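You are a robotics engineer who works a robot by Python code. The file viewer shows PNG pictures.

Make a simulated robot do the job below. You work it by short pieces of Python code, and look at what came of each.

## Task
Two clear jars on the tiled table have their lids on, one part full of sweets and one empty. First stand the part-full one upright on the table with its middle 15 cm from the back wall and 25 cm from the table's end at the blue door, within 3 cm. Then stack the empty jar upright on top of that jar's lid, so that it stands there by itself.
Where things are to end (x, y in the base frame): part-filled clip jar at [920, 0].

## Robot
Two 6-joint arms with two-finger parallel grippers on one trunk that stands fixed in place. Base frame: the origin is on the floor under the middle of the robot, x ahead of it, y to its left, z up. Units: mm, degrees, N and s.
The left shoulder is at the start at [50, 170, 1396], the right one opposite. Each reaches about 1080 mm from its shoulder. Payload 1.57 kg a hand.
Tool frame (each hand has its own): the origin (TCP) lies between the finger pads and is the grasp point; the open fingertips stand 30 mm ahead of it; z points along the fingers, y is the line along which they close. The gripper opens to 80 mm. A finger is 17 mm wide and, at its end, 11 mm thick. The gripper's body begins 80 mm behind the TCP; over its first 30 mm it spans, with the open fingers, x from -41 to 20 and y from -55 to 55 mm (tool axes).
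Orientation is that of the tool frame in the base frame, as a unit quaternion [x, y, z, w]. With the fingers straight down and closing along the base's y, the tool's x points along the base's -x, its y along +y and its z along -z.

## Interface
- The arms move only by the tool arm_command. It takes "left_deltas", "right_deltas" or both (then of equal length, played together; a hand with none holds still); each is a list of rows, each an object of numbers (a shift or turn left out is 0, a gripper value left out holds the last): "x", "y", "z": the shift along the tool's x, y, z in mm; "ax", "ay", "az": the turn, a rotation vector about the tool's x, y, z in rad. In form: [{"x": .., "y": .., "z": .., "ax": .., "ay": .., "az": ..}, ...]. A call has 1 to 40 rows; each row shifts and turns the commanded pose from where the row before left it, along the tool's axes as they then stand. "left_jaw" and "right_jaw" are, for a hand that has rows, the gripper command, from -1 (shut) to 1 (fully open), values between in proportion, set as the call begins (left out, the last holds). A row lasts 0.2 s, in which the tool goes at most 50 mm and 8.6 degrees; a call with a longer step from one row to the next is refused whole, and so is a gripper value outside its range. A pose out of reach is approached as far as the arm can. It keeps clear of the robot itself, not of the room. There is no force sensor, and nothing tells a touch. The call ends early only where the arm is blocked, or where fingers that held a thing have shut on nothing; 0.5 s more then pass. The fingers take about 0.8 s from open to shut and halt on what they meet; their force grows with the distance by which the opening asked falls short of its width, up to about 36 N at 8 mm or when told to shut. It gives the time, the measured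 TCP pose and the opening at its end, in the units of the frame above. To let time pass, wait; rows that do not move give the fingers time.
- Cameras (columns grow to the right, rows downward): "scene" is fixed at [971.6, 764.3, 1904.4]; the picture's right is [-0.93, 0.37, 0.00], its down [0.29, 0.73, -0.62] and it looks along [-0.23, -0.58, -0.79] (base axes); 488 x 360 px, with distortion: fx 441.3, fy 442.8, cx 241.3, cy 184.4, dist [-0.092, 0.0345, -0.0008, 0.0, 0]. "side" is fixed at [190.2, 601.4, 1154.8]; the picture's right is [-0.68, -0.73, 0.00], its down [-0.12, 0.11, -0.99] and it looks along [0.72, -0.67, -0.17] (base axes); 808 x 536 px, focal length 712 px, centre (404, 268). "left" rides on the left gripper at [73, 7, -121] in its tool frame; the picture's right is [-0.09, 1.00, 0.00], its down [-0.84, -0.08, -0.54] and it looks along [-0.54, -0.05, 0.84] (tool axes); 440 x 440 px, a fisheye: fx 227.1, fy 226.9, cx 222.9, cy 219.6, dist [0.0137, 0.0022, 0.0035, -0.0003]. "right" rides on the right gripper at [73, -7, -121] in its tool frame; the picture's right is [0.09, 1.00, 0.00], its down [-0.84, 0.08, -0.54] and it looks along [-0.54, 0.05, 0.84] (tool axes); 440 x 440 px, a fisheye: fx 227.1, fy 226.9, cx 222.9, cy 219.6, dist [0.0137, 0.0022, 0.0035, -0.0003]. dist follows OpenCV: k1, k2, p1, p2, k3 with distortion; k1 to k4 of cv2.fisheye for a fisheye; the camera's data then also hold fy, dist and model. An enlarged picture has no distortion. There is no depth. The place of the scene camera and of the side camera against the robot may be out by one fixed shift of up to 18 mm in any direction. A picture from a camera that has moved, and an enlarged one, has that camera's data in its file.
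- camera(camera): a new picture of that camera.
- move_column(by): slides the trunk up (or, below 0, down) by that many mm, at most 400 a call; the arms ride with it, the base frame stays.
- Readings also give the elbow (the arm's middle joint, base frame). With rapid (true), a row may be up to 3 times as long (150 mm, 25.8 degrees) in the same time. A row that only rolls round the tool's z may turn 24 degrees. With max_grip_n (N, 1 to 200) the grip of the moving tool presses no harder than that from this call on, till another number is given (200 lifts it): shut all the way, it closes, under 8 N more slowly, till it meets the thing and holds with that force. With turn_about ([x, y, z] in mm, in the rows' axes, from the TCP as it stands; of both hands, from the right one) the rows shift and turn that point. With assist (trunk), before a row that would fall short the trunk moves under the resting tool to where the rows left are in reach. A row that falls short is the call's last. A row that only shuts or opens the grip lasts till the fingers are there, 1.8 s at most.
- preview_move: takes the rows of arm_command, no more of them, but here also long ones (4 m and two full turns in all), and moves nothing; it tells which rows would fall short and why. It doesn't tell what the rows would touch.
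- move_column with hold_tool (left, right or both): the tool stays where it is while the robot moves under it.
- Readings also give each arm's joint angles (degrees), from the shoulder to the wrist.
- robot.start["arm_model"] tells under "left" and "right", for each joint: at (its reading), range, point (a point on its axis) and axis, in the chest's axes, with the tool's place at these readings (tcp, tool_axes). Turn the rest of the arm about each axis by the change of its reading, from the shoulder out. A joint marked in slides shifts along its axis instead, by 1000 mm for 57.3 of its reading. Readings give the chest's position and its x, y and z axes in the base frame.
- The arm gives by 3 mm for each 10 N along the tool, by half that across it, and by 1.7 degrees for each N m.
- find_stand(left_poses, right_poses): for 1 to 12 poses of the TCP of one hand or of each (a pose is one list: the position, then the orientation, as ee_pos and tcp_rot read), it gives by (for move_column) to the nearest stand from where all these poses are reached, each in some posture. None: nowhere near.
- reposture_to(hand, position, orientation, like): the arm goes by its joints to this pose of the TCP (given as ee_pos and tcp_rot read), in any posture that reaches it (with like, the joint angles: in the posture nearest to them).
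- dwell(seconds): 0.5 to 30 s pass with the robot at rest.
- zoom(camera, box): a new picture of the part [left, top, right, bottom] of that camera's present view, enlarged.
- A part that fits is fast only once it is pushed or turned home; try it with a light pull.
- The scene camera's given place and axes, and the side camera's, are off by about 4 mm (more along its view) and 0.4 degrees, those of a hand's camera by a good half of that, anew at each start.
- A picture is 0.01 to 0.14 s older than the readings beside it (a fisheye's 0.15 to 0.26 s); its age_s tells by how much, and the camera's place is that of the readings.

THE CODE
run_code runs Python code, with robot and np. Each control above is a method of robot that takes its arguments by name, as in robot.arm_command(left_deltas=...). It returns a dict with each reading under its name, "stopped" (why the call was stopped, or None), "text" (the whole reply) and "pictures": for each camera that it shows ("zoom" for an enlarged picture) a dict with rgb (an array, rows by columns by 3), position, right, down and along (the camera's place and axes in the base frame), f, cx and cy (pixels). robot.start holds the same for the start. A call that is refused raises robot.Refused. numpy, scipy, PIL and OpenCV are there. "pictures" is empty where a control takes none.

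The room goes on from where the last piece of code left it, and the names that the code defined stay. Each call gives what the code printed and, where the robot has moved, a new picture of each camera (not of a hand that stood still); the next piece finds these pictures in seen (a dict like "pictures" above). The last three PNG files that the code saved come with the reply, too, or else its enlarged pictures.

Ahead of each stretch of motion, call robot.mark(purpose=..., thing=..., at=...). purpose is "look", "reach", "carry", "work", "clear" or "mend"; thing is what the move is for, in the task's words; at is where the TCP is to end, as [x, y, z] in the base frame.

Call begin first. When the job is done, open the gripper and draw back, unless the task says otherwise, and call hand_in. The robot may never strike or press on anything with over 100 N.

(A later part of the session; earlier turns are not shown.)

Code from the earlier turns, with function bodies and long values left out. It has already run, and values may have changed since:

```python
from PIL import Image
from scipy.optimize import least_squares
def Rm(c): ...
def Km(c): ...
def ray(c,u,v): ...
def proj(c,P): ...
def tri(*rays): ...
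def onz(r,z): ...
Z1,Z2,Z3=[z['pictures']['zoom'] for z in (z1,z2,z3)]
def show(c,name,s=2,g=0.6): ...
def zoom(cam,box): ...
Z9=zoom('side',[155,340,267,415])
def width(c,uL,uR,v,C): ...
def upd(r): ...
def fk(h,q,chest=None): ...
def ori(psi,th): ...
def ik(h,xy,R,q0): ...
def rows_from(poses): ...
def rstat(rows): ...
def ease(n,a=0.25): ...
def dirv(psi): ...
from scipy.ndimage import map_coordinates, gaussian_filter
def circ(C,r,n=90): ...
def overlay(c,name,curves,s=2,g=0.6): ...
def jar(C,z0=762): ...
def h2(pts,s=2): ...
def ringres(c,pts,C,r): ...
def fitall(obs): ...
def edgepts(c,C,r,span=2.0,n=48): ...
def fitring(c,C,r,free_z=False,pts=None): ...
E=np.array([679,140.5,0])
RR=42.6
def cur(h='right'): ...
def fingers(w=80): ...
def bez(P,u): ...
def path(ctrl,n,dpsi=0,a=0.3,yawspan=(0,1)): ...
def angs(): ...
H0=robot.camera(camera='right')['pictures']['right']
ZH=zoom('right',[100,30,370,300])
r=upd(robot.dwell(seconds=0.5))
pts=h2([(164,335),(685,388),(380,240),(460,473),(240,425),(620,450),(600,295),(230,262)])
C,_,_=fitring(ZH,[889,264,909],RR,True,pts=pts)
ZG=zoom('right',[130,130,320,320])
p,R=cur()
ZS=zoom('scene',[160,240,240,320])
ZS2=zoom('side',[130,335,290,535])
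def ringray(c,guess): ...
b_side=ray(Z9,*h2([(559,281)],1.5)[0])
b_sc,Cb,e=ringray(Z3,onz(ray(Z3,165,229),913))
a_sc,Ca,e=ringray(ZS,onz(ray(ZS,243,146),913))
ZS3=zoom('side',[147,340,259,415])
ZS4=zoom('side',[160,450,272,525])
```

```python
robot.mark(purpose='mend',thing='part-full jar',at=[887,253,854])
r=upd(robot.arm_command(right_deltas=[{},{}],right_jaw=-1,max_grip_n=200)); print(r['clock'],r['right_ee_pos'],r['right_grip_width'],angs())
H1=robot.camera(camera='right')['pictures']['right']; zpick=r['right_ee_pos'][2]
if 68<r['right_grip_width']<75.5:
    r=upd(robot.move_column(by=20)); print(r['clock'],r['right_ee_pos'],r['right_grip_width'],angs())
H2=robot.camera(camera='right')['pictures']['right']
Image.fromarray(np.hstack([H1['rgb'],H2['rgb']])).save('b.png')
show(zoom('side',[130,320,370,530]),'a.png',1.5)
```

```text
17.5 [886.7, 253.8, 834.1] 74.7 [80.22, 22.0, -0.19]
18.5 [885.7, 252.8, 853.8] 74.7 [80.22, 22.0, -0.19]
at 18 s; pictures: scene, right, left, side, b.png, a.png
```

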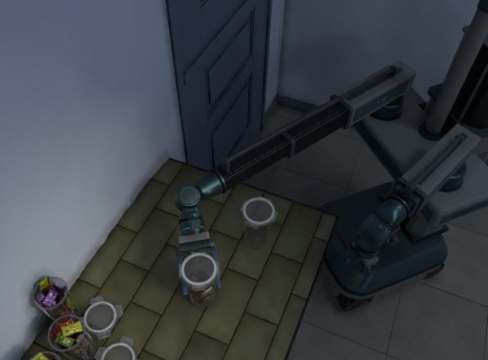

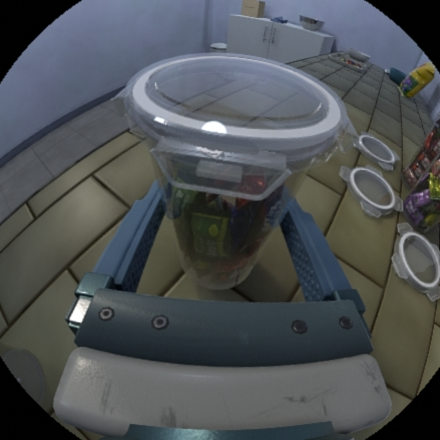

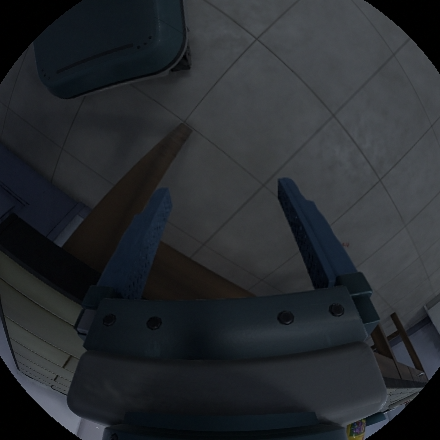

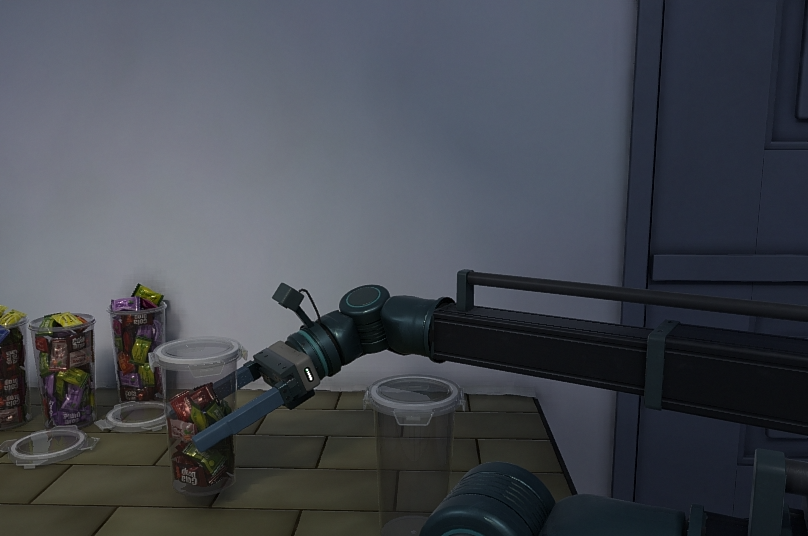

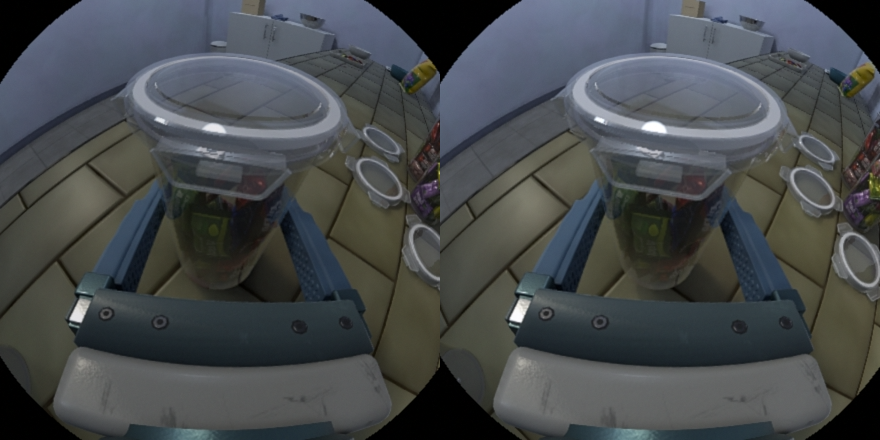

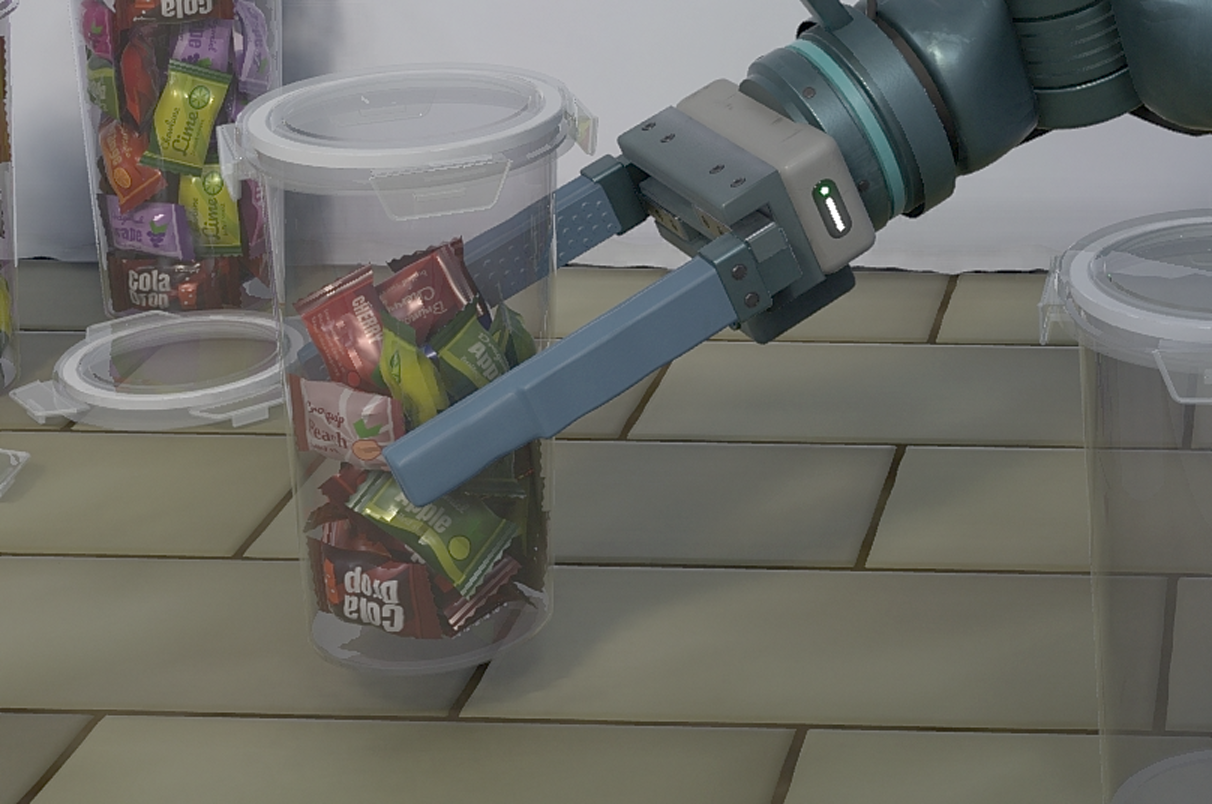

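```python
T=np.array([919.,1,0]); G=T-9.5*dirv(45)
robot.mark(purpose='carry',thing='part-full jar',at=[float(G[0]),float(G[1]),834])
P=path([G],13,dpsi=45-angs()[0],a=0.35); rows=rows_from(P); print(rstat(rows))
pv=robot.preview_move(right_deltas=rows)['text']; print(pv)
if 'every row' in pv:
    r=upd(robot.arm_command(right_deltas=rows)); print(r['text'],angs())
H3=robot.camera(camera='right')['pictures']['right']
Image.fromarray(np.hstack([H1['rgb'],H3['rgb']])).save('b.png')
```

```text
(13, np.float64(30.6), np.float64(4.1))
every row is in reach
clock: 21.5
left_ee_pos: [427.8, 323.4, 716.4]
left_tcp_rot: [0.0, 1.0, 0.0, -0.001]
left_grip_width: 80.1
left_joint angles: [21.9, 0.0, 0.1, 0.3, 0.0, -90.0, -21.9]
left_elbow: [335.6, 283.5, 938.7]
right_ee_pos: [912.1, -5.9, 856.5]
right_tcp_rot: [0.766, 0.316, 0.518, -0.215]
right_grip_width: 74.7
right_joint angles: [-1.6, 0.0, 9.0, 9.2, 59.9, -47.6, 111.5]
right_elbow: [663.6, -151.7, 937.4]
right joints allow a turn about the tool's z of: [60.0, -280.0]
trunk travel left (down, up): [-443.0, 527.0]
chest position: [1.4, 0.3, 938.4]
chest axes: [[1.0, 0.0, -0.0014], [0.0, 1.0, -0.0003], [0.0014, 0.0003, 1.0]] [44.96, 21.82, -0.11]
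at 22 s; pictures: scene, right, side, b.png
```

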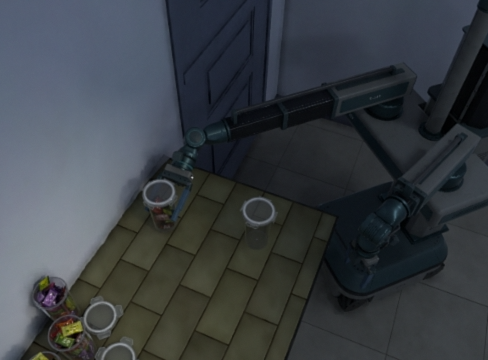

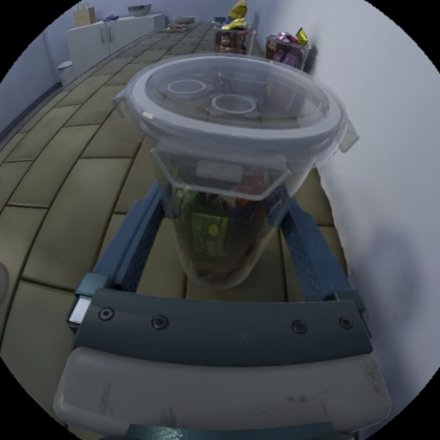

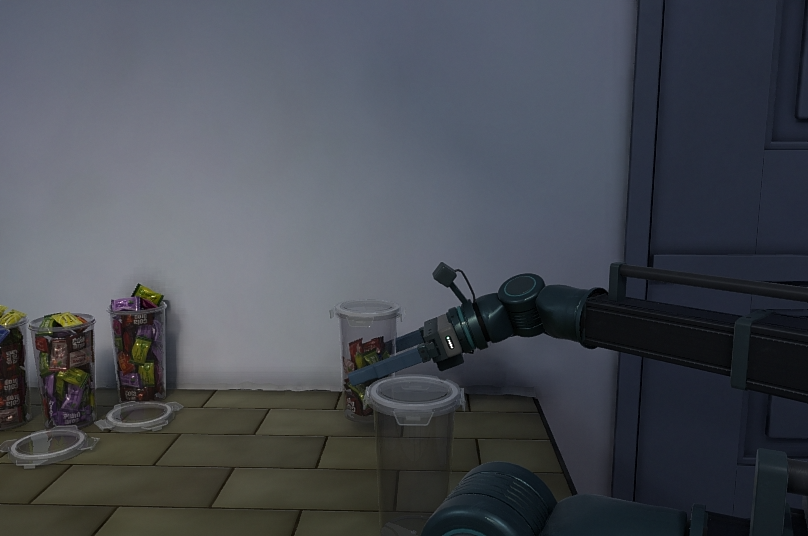

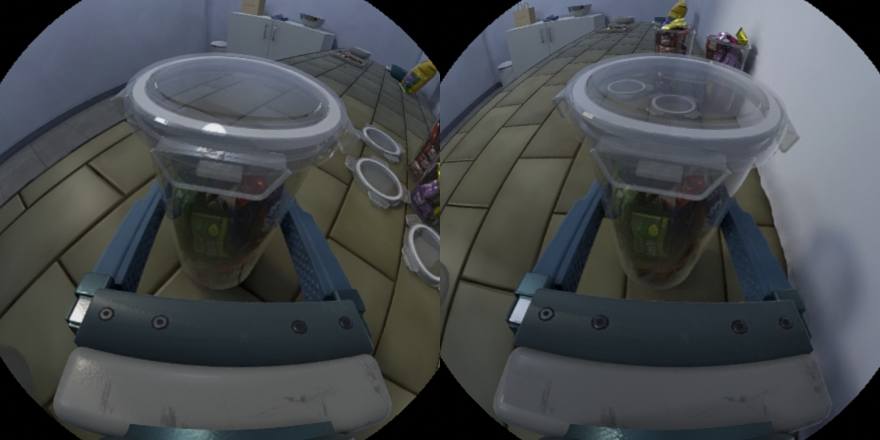

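```python
W=np.array([onz(ray(H3,*p),759) for p in [(333,215),(343,255),(319,175)]]); d=((T-W)@dirv(135)); print('to wall edge',d)
if abs(d.mean()-145)<15:
    r=upd(robot.move_column(by=-22.5)); print(r['clock'],r['right_ee_pos'],r['right_grip_width'],angs())
    if r['right_ee_pos'][2]<835.3:
        robot.mark(purpose='clear',thing='part-full jar',at=[852,-66,834])
        r=upd(robot.arm_command(right_deltas=[{}],right_jaw=1)); print(r['clock'],r['right_ee_pos'],r['right_grip_width'],angs())
ZH=zoom('right',[100,30,370,300]); p,R=cur()
pts=h2([(164,335),(685,388),(380,240),(460,473),(240,425),(620,450),(600,295),(230,262)])
C,_,_=fitring(ZH,[919,1,912],RR,True,pts=pts); C,e,n=fitring(ZH,C,RR,True); print(C,e,n,(C-p)@dirv(45),(C-p)@dirv(135))
overlay(ZH,'b.png',[circ(C,RR)]+fingers())
show(zoom('side',[280,280,500,430]),'a.png',1.5)
```

```text
to wall edge [150.9 149.8 149. ]
22.5 [911.4, -4.2, 833.8] 74.7 [45.02, 21.7, -0.24]
23.3 [912.0, -6.1, 833.0] 79.7 [45.09, 21.87, -0.24]
[919.9  -0.9 912.8] 0.23 48 9.208667444134932 -1.8986222574495235
at 23 s; pictures: scene, right, left, side, b.png, a.png
```

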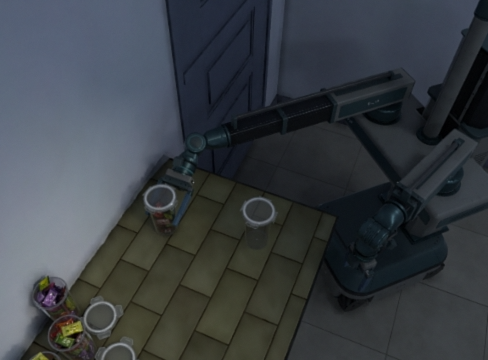

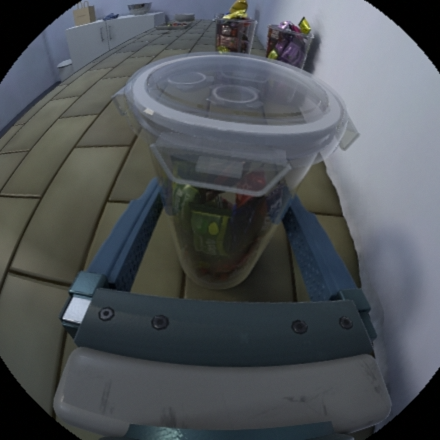

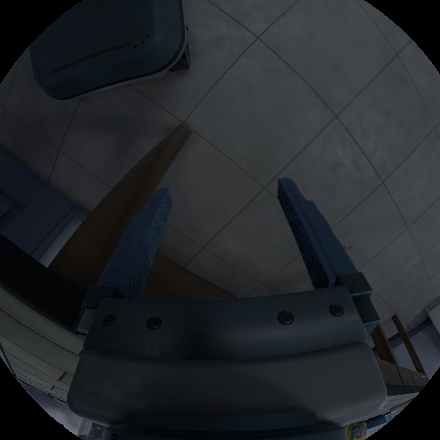

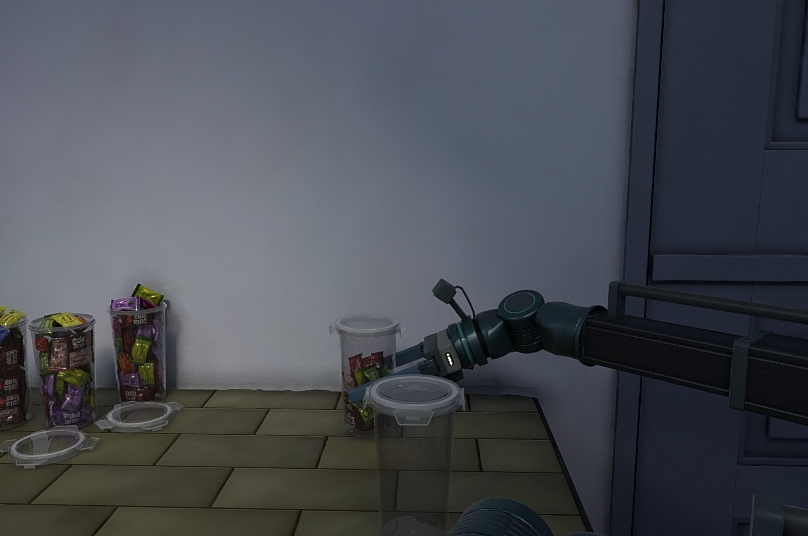

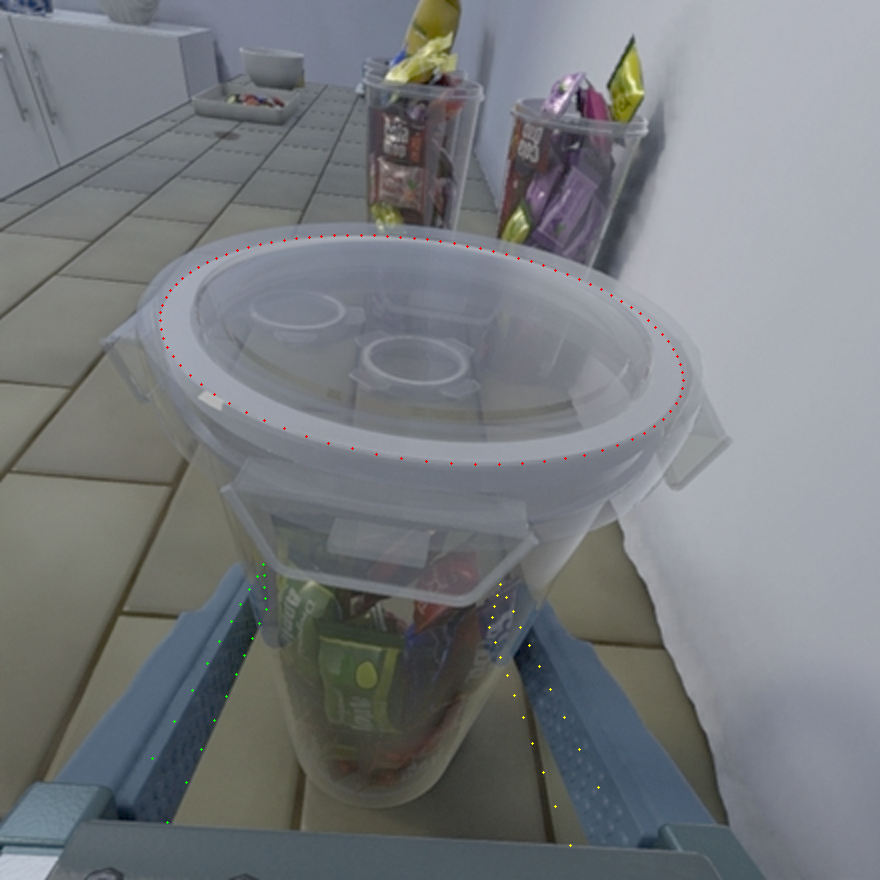

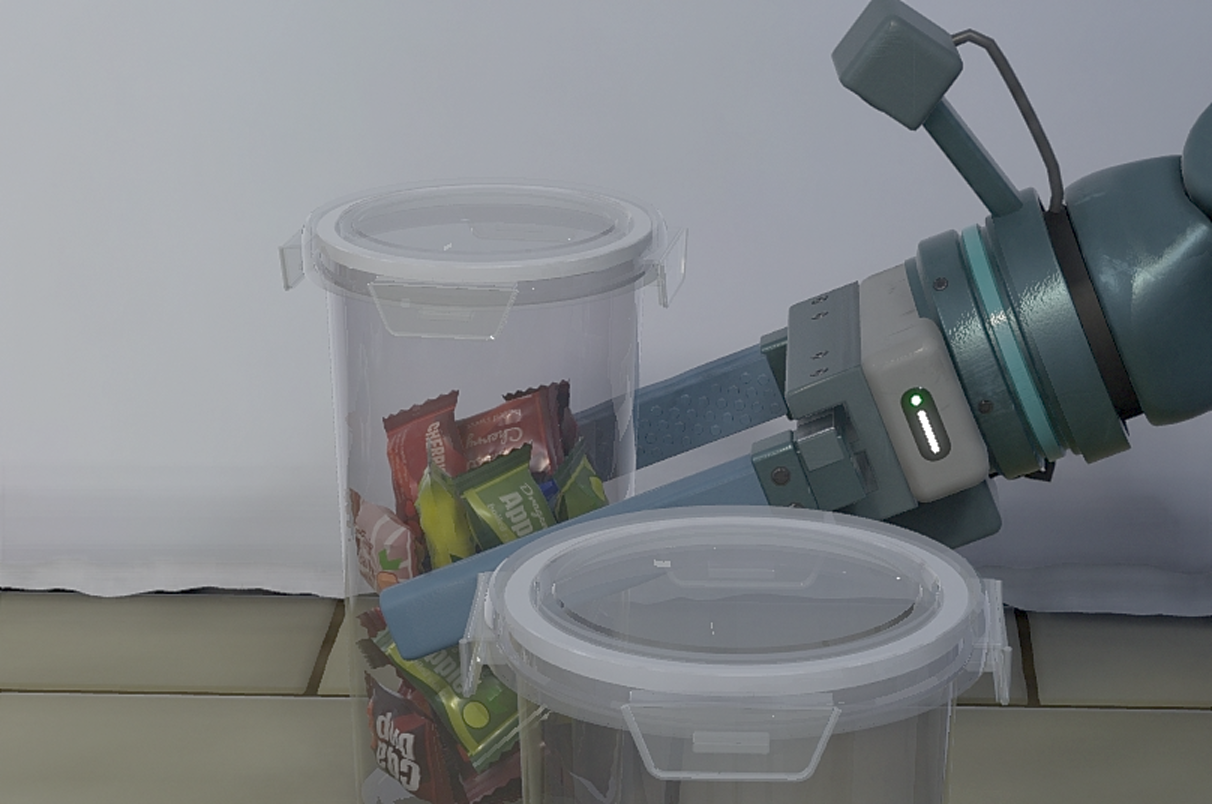

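```python
def uw(u,w): return u*dirv(45)+w*dirv(135)
def polypath(Q,n,a=0.3):
    p,R=cur(); Q=np.array([np.r_[q[:2],p[2]] for q in Q]); L=np.r_[0,np.cumsum(np.linalg.norm(np.diff(Q,axis=0),axis=1))]
    return [(np.array([np.interp(s*L[-1],L,Q[:,i]) for i in range(3)]),R) for s in ease(n,a)]
p,R=cur(); u0,w0=p@dirv(45),p@dirv(135); uE,wE=E@dirv(45),E@dirv(135)
Q=[p]+[bez([uw(u0-55,w0),uw(u0-150,w0),uw(uE-104,w0+60),uw(uE-95,wE)],t) for t in np.linspace(0,1,100)]
P=polypath(Q,16,0.35); rows=rows_from(P); print(rstat(rows))
tips=np.array([[x,y,30] for x in (-8.5,8.5) for y in (-51,-40,40,51)])
print([(round(min(np.linalg.norm((pp+R.apply(tips)-E)[:,:2],axis=1))),round(min(np.linalg.norm((pp+R.apply(tips)-(p+9.5*dirv(45)))[:,:2],axis=1)))) for pp,_ in P])
pv=robot.preview_move(right_deltas=rows)['text']; print(pv)
if 'every row' in pv and min(min(np.linalg.norm((pp+R.apply(tips)-E)[:,:2],axis=1)) for pp,_ in P)>55:
    robot.mark(purpose='reach',thing='empty jar',at=[679,140,809])
    r=upd(robot.arm_command(right_deltas=rows)); print(r['text'],angs())
    A2=robot.camera(camera='right')['pictures']['right']
    if not r['stopped']:
        r=upd(robot.move_column(by=809-r['right_ee_pos'][2])); print(r['clock'],r['right_ee_pos'],r['right_grip_width'],angs())
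ZG=zoom('right',[130,100,320,290])
overlay(ZG,'a.png',[circ(E+[0,0,762],1,8),circ(E+[0,0,762],33.8),circ(E+[0,0,809],36.3)]+fingers())
```

```text
(16, np.float64(36.7), np.float64(0.0))
[(234, 43), (232, 42), (229, 40), (224, 41), (220, 51), (215, 71), (204, 97), (181, 117), (152, 132), (122, 148), (94, 169), (73, 193), (66, 214), (66, 232), (70, 245), (74, 253), (75, 256)]
every row is in reach
clock: 27.0
left_ee_pos: [428.5, 321.9, 695.0]
left_tcp_rot: [0.0, 1.0, 0.0, -0.001]
left_grip_width: 80.1
left_joint angles: [21.9, 0.0, 0.1, 0.3, 0.0, -90.1, -21.9]
left_elbow: [335.6, 283.6, 913.0]
right_ee_pos: [611.2, 76.1, 832.6]
right_tcp_rot: [0.766, 0.315, 0.517, -0.216]
right_grip_width: 79.7
right_joint angles: [-13.6, 0.0, 0.7, 0.9, 52.5, -37.5, 121.6]
right_elbow: [370.0, -94.8, 914.4]
right joints allow a turn about the tool's z of: [50.0, -290.0]
trunk travel left (down, up): [-421.0, 549.0]
chest position: [0.6, 0.1, 914.2]
chest axes: [[1.0, 0.0, -0.0008], [0.0, 1.0, -0.0004], [0.0008, 0.0004, 1.0]] [45.03, 21.84, -0.3]
28.0 [612.4, 75.3, 809.4] 79.7 [44.93, 21.88, -0.21]
at 28 s; pictures: scene, right, left, side, a.png
```

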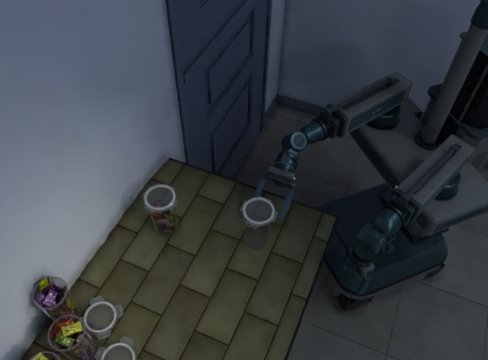

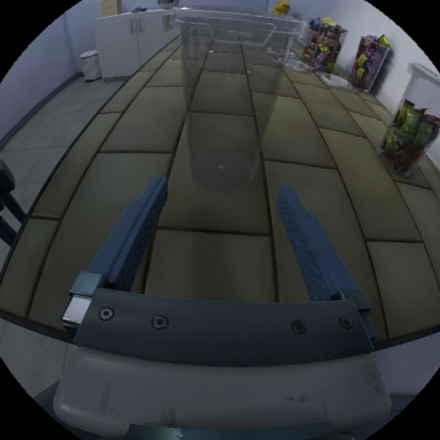

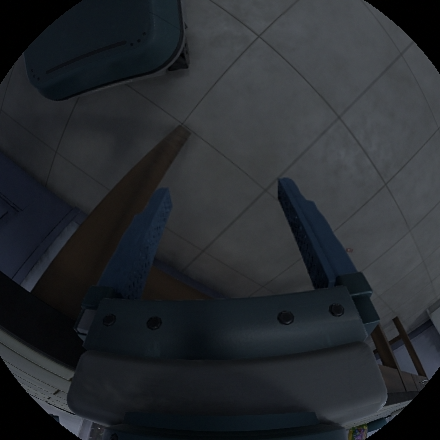

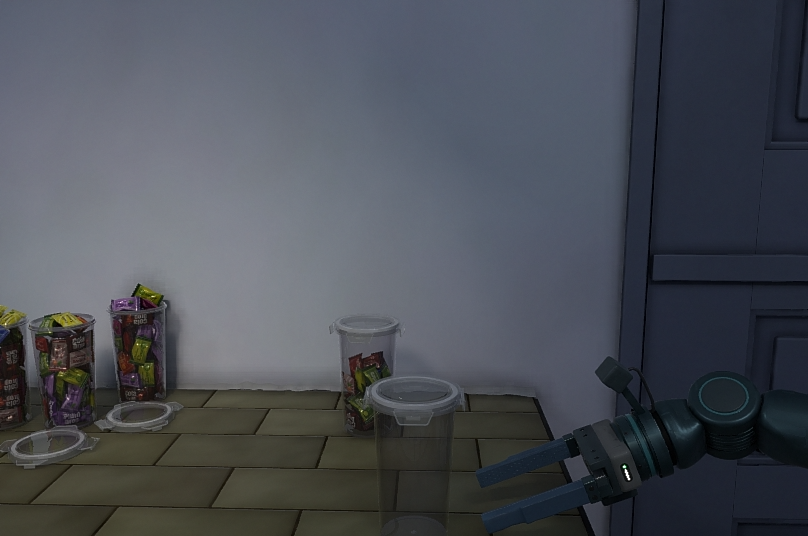

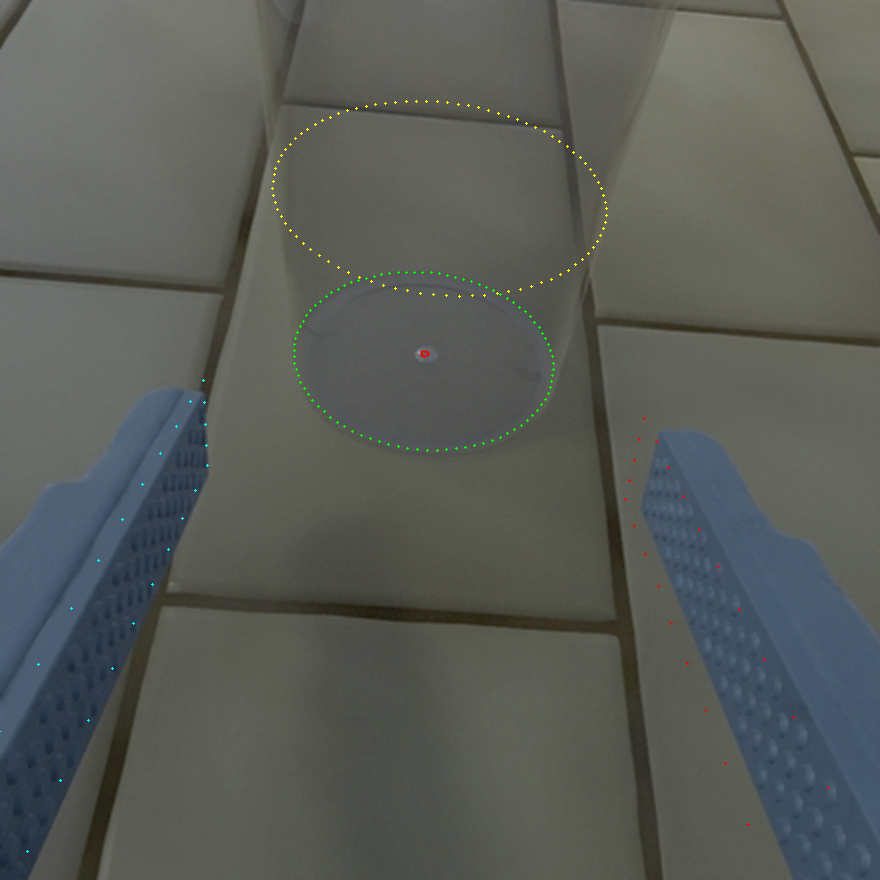

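```python
p,R=cur()
def fix(c,off=None):
    p,R=cur(); c=dict(c); c['position']=p+R.apply(CO if off is None else off); return c
tp=np.array(h2([(205,394),(208,478),(660,432),(642,512)])); t3=np.array([[8.5,-40,30],[-8.5,-40,30],[8.5,40,30],[-8.5,40,30]])
s=least_squares(lambda o:np.r_[(proj(fix(ZG,o[:3]),p+R.apply(t3*[1,o[3],1]))-tp).ravel(),(o[:3]-[73,-7,-121])/2],[73,-7,-121,1]); CO=s.x[:3]; print(s.x.round(2).tolist())
Ed=onz(ray(fix(ZG),*h2([(426,354)])[0]),762); print(Ed,(Ed-p)@dirv(45),(Ed-p)@dirv(135))
G=np.r_[Ed[:2],0]-2*dirv(45)
if np.linalg.norm(G-E)<5:
    P=path([G-80*dirv(45),G-55*dirv(45),G-30*dirv(45),G],8); rows=rows_from(P); print(rstat(rows))
    r=upd(robot.arm_command(right_deltas=rows)); print(r['clock'],r['right_ee_pos'],r['right_grip_width'],angs())
ZG2=zoom('right',[130,130,320,320]); p,R=cur()
overlay(fix(ZG2),'a.png',[circ(p,36.3),circ(p-[0,0,47],33.8),circ(p-[0,0,47],1,8)]+fingers())
```

```text
[72.95, -7.01, -121.46, 1.04]
[680.3 143.9 762. ] 96.53548309828727 0.47327399531833936
(8, np.float64(16.7), np.float64(0.0))
30.0 [680.5, 143.0, 809.2] 79.7 [45.03, 21.84, -0.3]
at 30 s; pictures: scene, right, side, a.png
```

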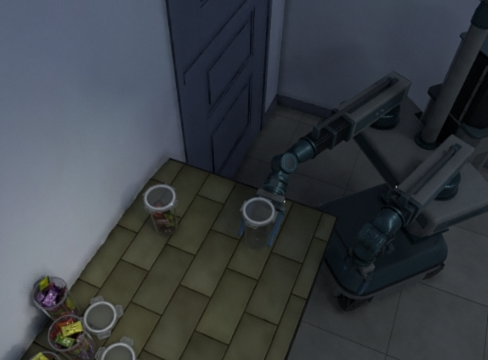

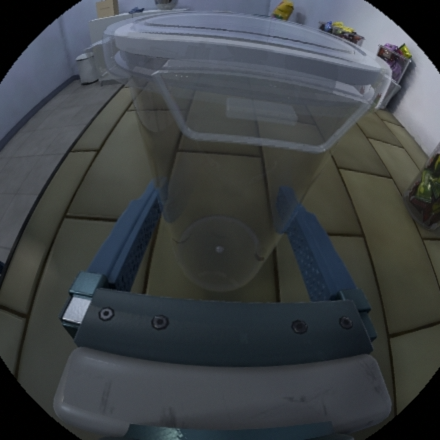

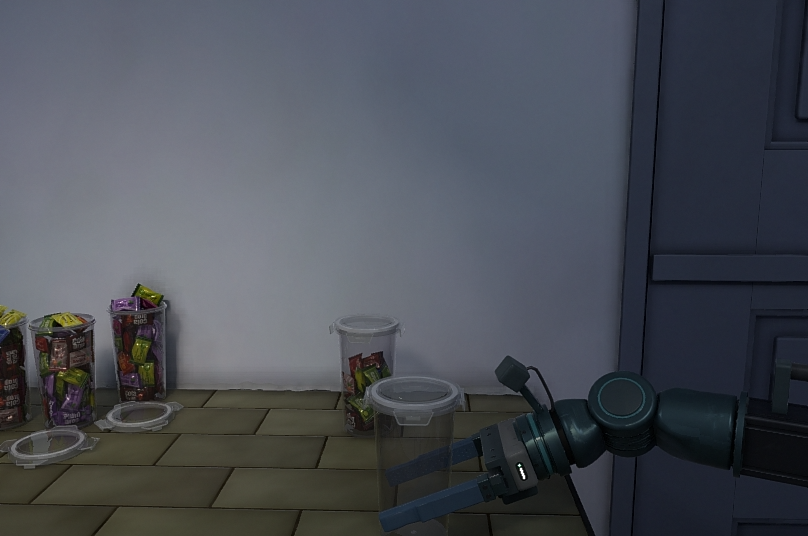

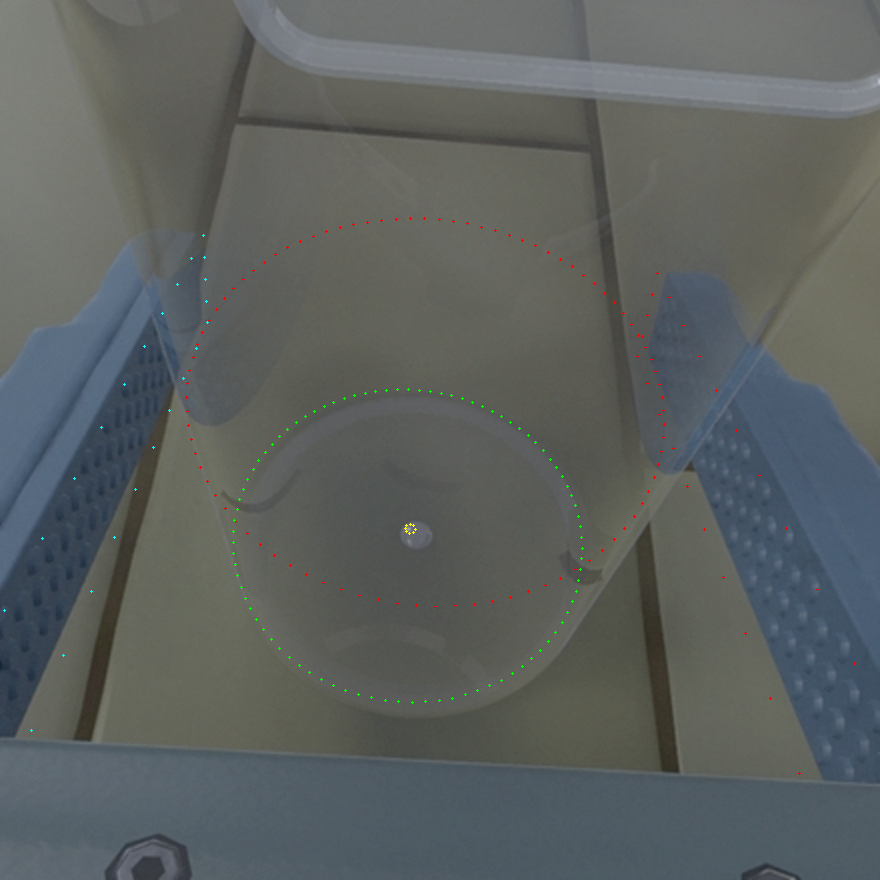

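```python
r=upd(robot.arm_command(right_deltas=[{}]*5,right_jaw=-1)); print(r['clock'],r['right_ee_pos'],r['right_grip_width'],angs())
K1=fix(zoom('right',[130,130,320,320])); pK1,RK1=cur(); zpick=r['right_ee_pos'][2]; print(r['trunk travel left (down, up)'])
H1=robot.camera(camera='right')['pictures']['right']
if 68<r['right_grip_width']<75:
    robot.mark(purpose='carry',thing='empty jar',at=[920,0,962])
    r=upd(robot.move_column(by=20)); print(r['clock'],r['right_ee_pos'],r['right_grip_width'],angs())
H2=robot.camera(camera='right')['pictures']['right']
Image.fromarray(np.hstack([H1['rgb'],H2['rgb']])).save('b.png')
```

```text
31.9 [680.3, 142.7, 808.8] 73.2 [44.88, 22.0, -0.33]
[-397.0, 573.0]
32.9 [678.5, 143.6, 828.7] 73.2 [44.88, 22.0, -0.33]
at 33 s; pictures: scene, right, left, side, b.png
```

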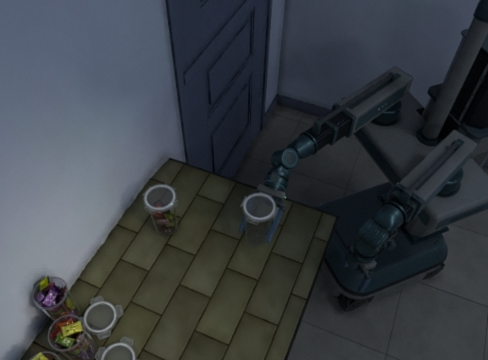

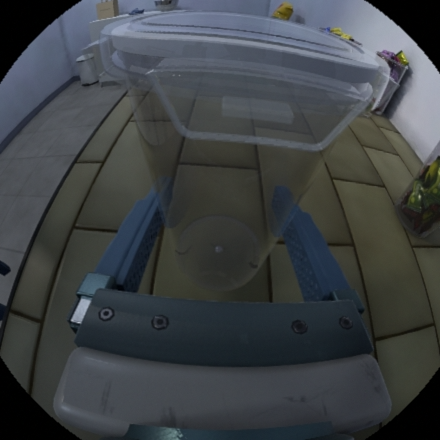

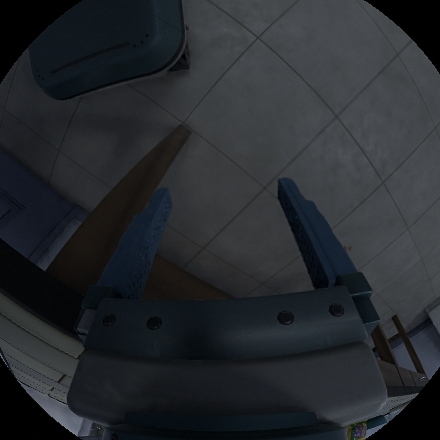

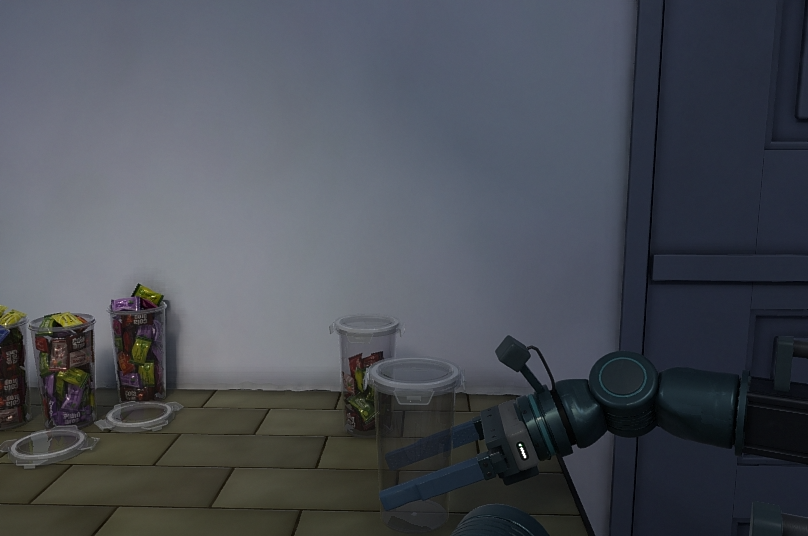

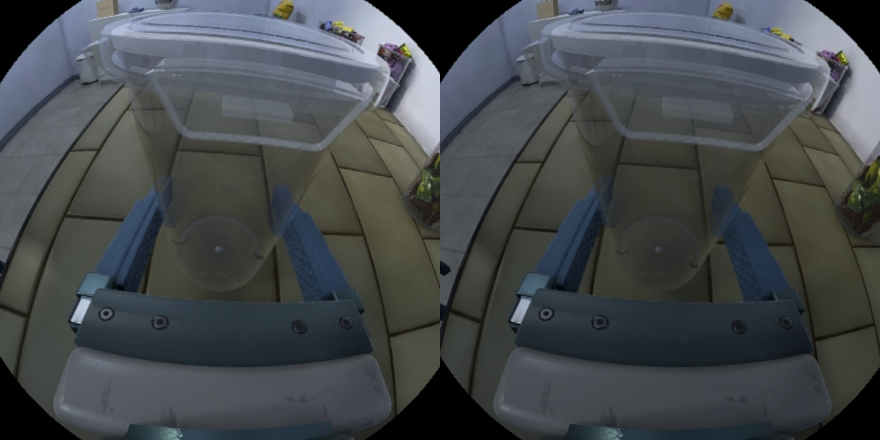

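```python
LOW_side=zoom('side',[310,290,422,365]); LOW_scene=zoom('scene',[120,160,200,240])
r=upd(robot.move_column(by=154)); print(r['clock'],r['right_ee_pos'],r['right_grip_width'],angs())
H3=robot.camera(camera='right')['pictures']['right']
def dot(H):
    g=H['rgb'].astype(float).mean(2); g=(gaussian_filter(g,1.5)-gaussian_filter(g,4))[235:265,205:235]; i=np.unravel_index(g.argmax(),g.shape); return i[1]+205,i[0]+235,round(g.max(),1)
print(dot(H1),dot(H3))
G=np.array([918.6,1.2,0])
if abs(r['right_grip_width']-73.2)<0.35 and abs(dot(H1)[1]-dot(H3)[1])<=2:
    P=path([G],13,a=0.35); rows=rows_from(P); print(rstat(rows))
    pv=robot.preview_move(right_deltas=rows)['text']; print(pv)
    if 'every row' in pv:
        r=upd(robot.arm_command(right_deltas=rows)); print(r['text'],angs())
K2=fix(zoom('right',[155,185,285,315])); show(K2,'a.png',2)
S2=zoom('side',[310,270,422,345]); show(S2,'b.png',1.5,1)
show(zoom('side',[250,160,480,440]),'c.png',1.5,0.8)
```

```text
35.1 [679.0, 143.5, 983.5] 73.2 [44.86, 22.06, -0.35]
(np.int64(217), np.int64(248), np.float64(17.7)) (np.int64(217), np.int64(248), np.float64(6.8))
(13, np.float64(32.8), np.float64(0.0))
every row is in reach
clock: 38.3
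left_ee_pos: [428.4, 323.6, 844.9]
left_tcp_rot: [0.0, 1.0, 0.0, -0.001]
left_grip_width: 80.1
left_joint angles: [22.0, 0.0, 0.1, 0.3, 0.0, -90.0, -22.0]
left_elbow: [335.8, 283.6, 1065.8]
right_ee_pos: [917.8, 1.6, 982.9]
right_tcp_rot: [0.767, 0.314, 0.516, -0.216]
right_grip_width: 73.2
right_joint angles: [-2.1, 0.0, 9.2, 9.4, 59.4, -47.1, 112.2]
right_elbow: [671.8, -148.1, 1067.0]
right joints allow a turn about the tool's z of: [60.0, -280.0]
trunk travel left (down, up): [-571.0, 399.0]
chest position: [0.2, 0.4, 1065.7]
chest axes: [[1.0, 0.0, -0.0013], [0.0, 1.0, -0.0003], [0.0013, 0.0003, 1.0]] [44.98, 21.97, -0.42]
at 38 s; pictures: scene, right, left, side, a.png, b.png, c.png
```

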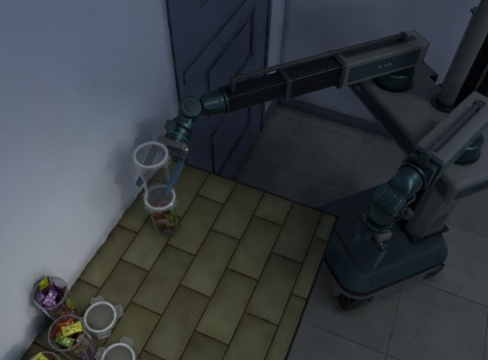

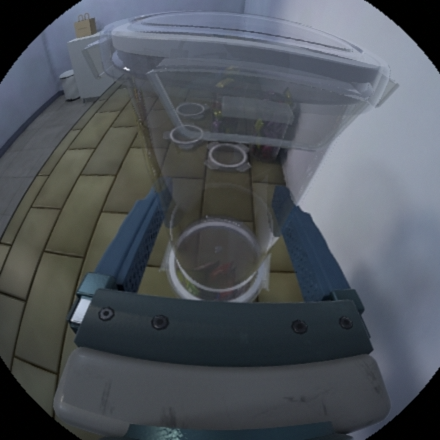

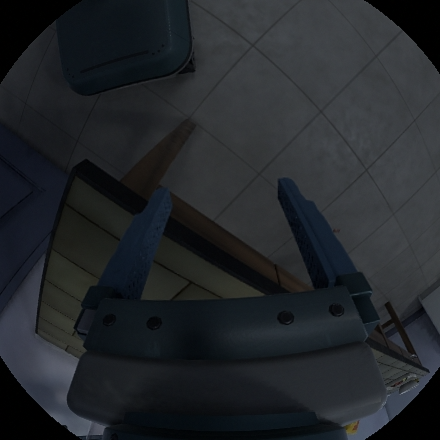

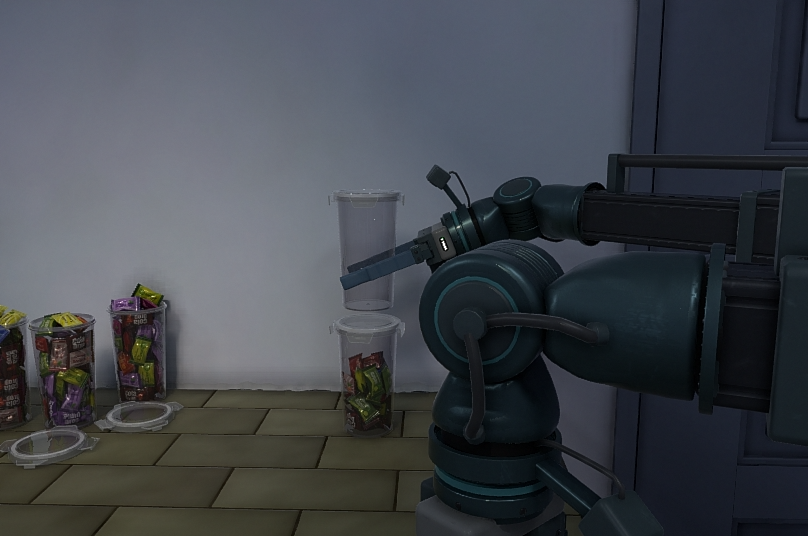

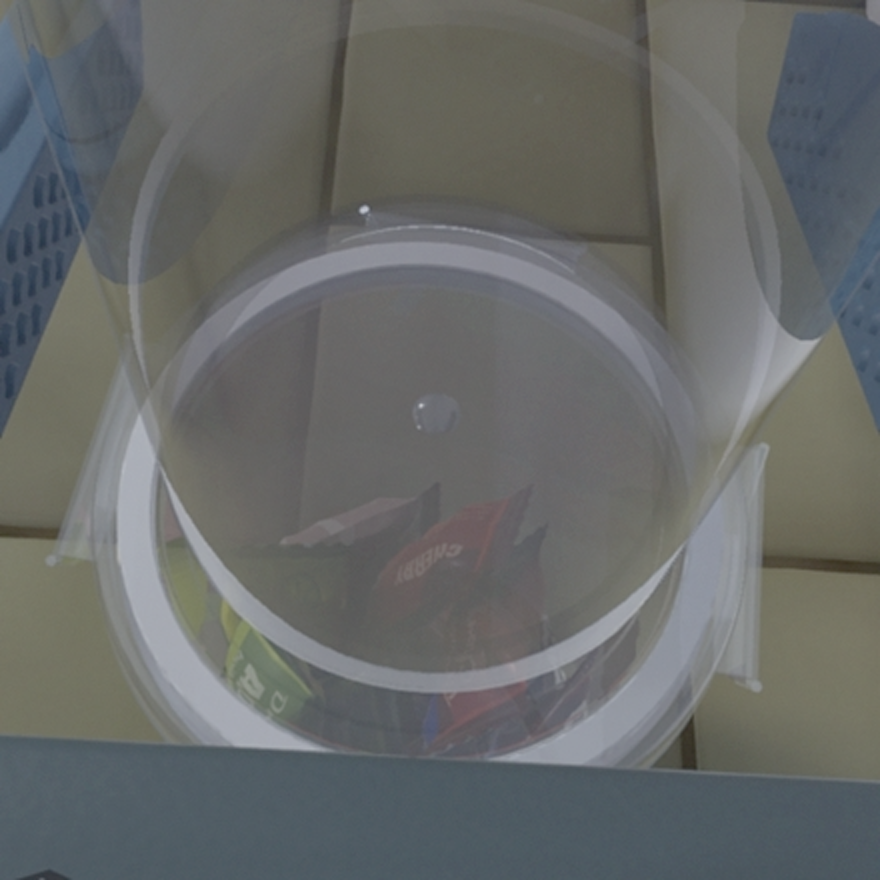

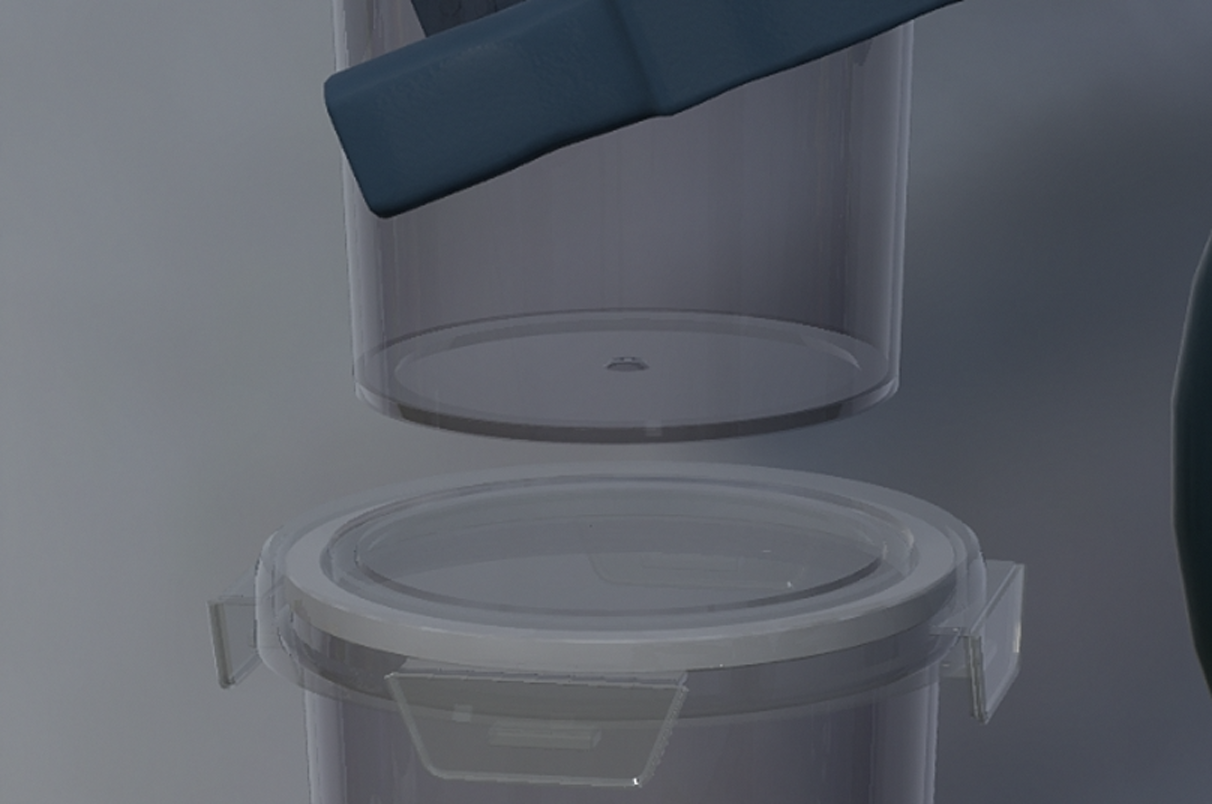

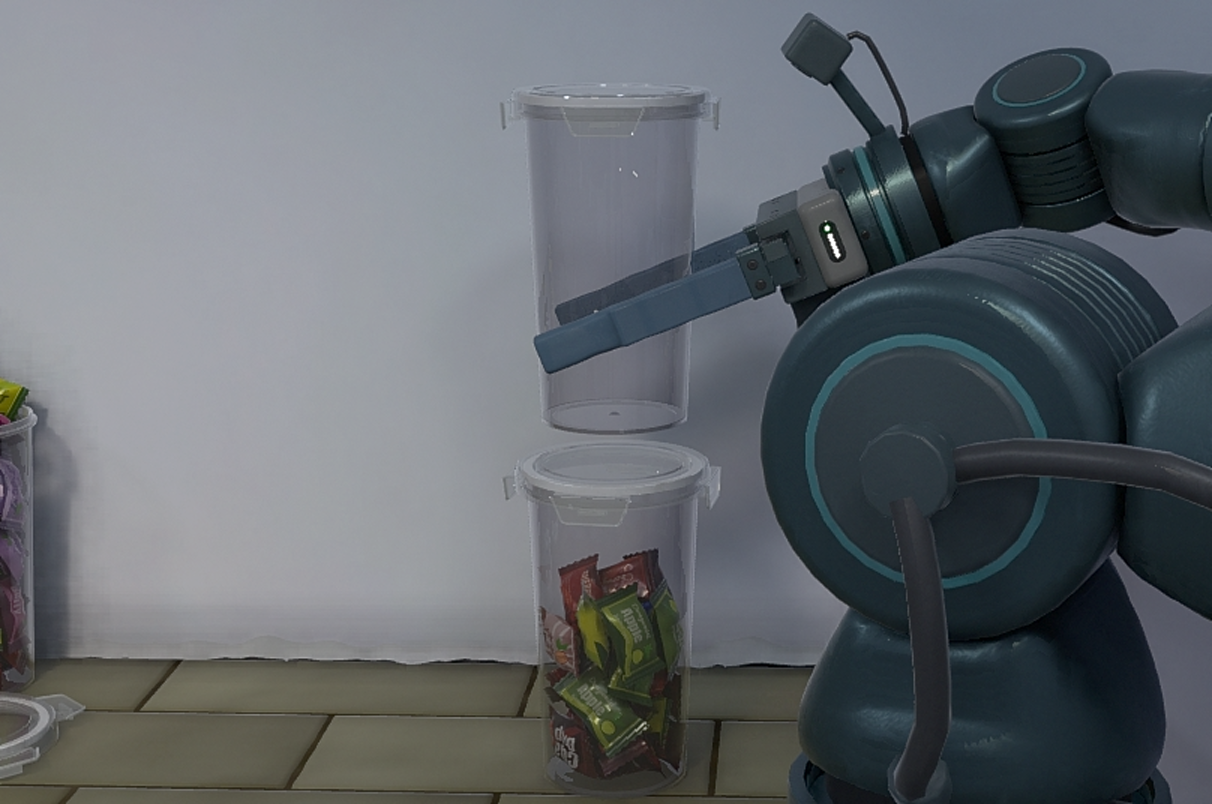

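```python
p,R=cur()
pts=h2([(118,510),(726,550),(430,241),(160,665),(228,744),(680,678),(590,760),(135,425),(610,310)])
C,e,n=fitring(K2,[919,1,911],RR,True,pts=pts); print(C,e); C,e,n=fitring(K2,C,RR,True); print(C,e,n)
D=onz(ray(K2,*h2([(436,413)])[0]),C[2]+25); print(D,'along',(C-D)@dirv(45),'left',(C-D)@dirv(135))
def zat(c,u,v,C):
    o,d=ray(c,u,v); t=((C[:2]-o[:2])@d[:2])/(d[:2]@d[:2]); return (o+t*d)[2]
for nme,u,v,rr in [('foot front',627,443,31.5),('dot',627,363,0),('ring front',621,640,42.6),('ring back',621,472,-42.6),('recess front',621,612,33),('rim back',621,461,-45)]:
    dd=(C-S2['position'])*[1,1,0]; dd/=np.linalg.norm(dd)
    print(nme,round(zat(S2,*h2([(u,v)],1.5)[0],C-rr*dd),1))
overlay(K2,'a.png',[circ(C,RR),circ(C+[0,0,25],1,8),circ(C+[0,0,25],34)])
```

```text
[917.4   0.9 912.3] 0.19
[917.5   1.2 912. ] 0.08 43
[916.9   0.4 937. ] along 0.944071302519794 left 0.09597282430196802
foot front 942.4
dot 945.4
ring front 920.5
ring back 921.2
recess front 921.6
rim back 922.2
at 38 s; pictures: a.png
```

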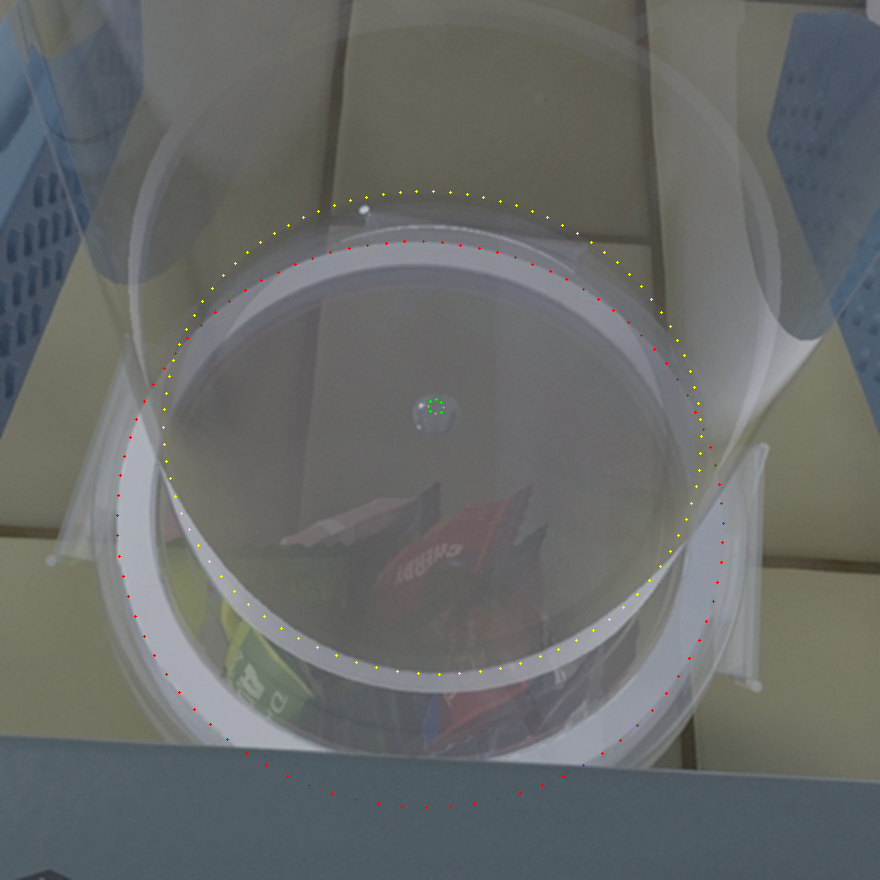

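```python
robot.mark(purpose='carry',thing='empty jar',at=[918,1,961])
r=upd(robot.move_column(by=-21.5)); print(r['clock'],r['right_ee_pos'],r['right_grip_width'],angs())
S3=zoom('side',[310,270,422,345]); show(S3,'a.png',1.5,0.8)
show(zoom('side',[250,160,480,440]),'c.png',1.5,0.8)
```

```text
39.1 [918.9, 1.3, 961.3] 73.2 [44.85, 21.56, -0.32]
at 39 s; pictures: scene, right, left, side, a.png, c.png
```

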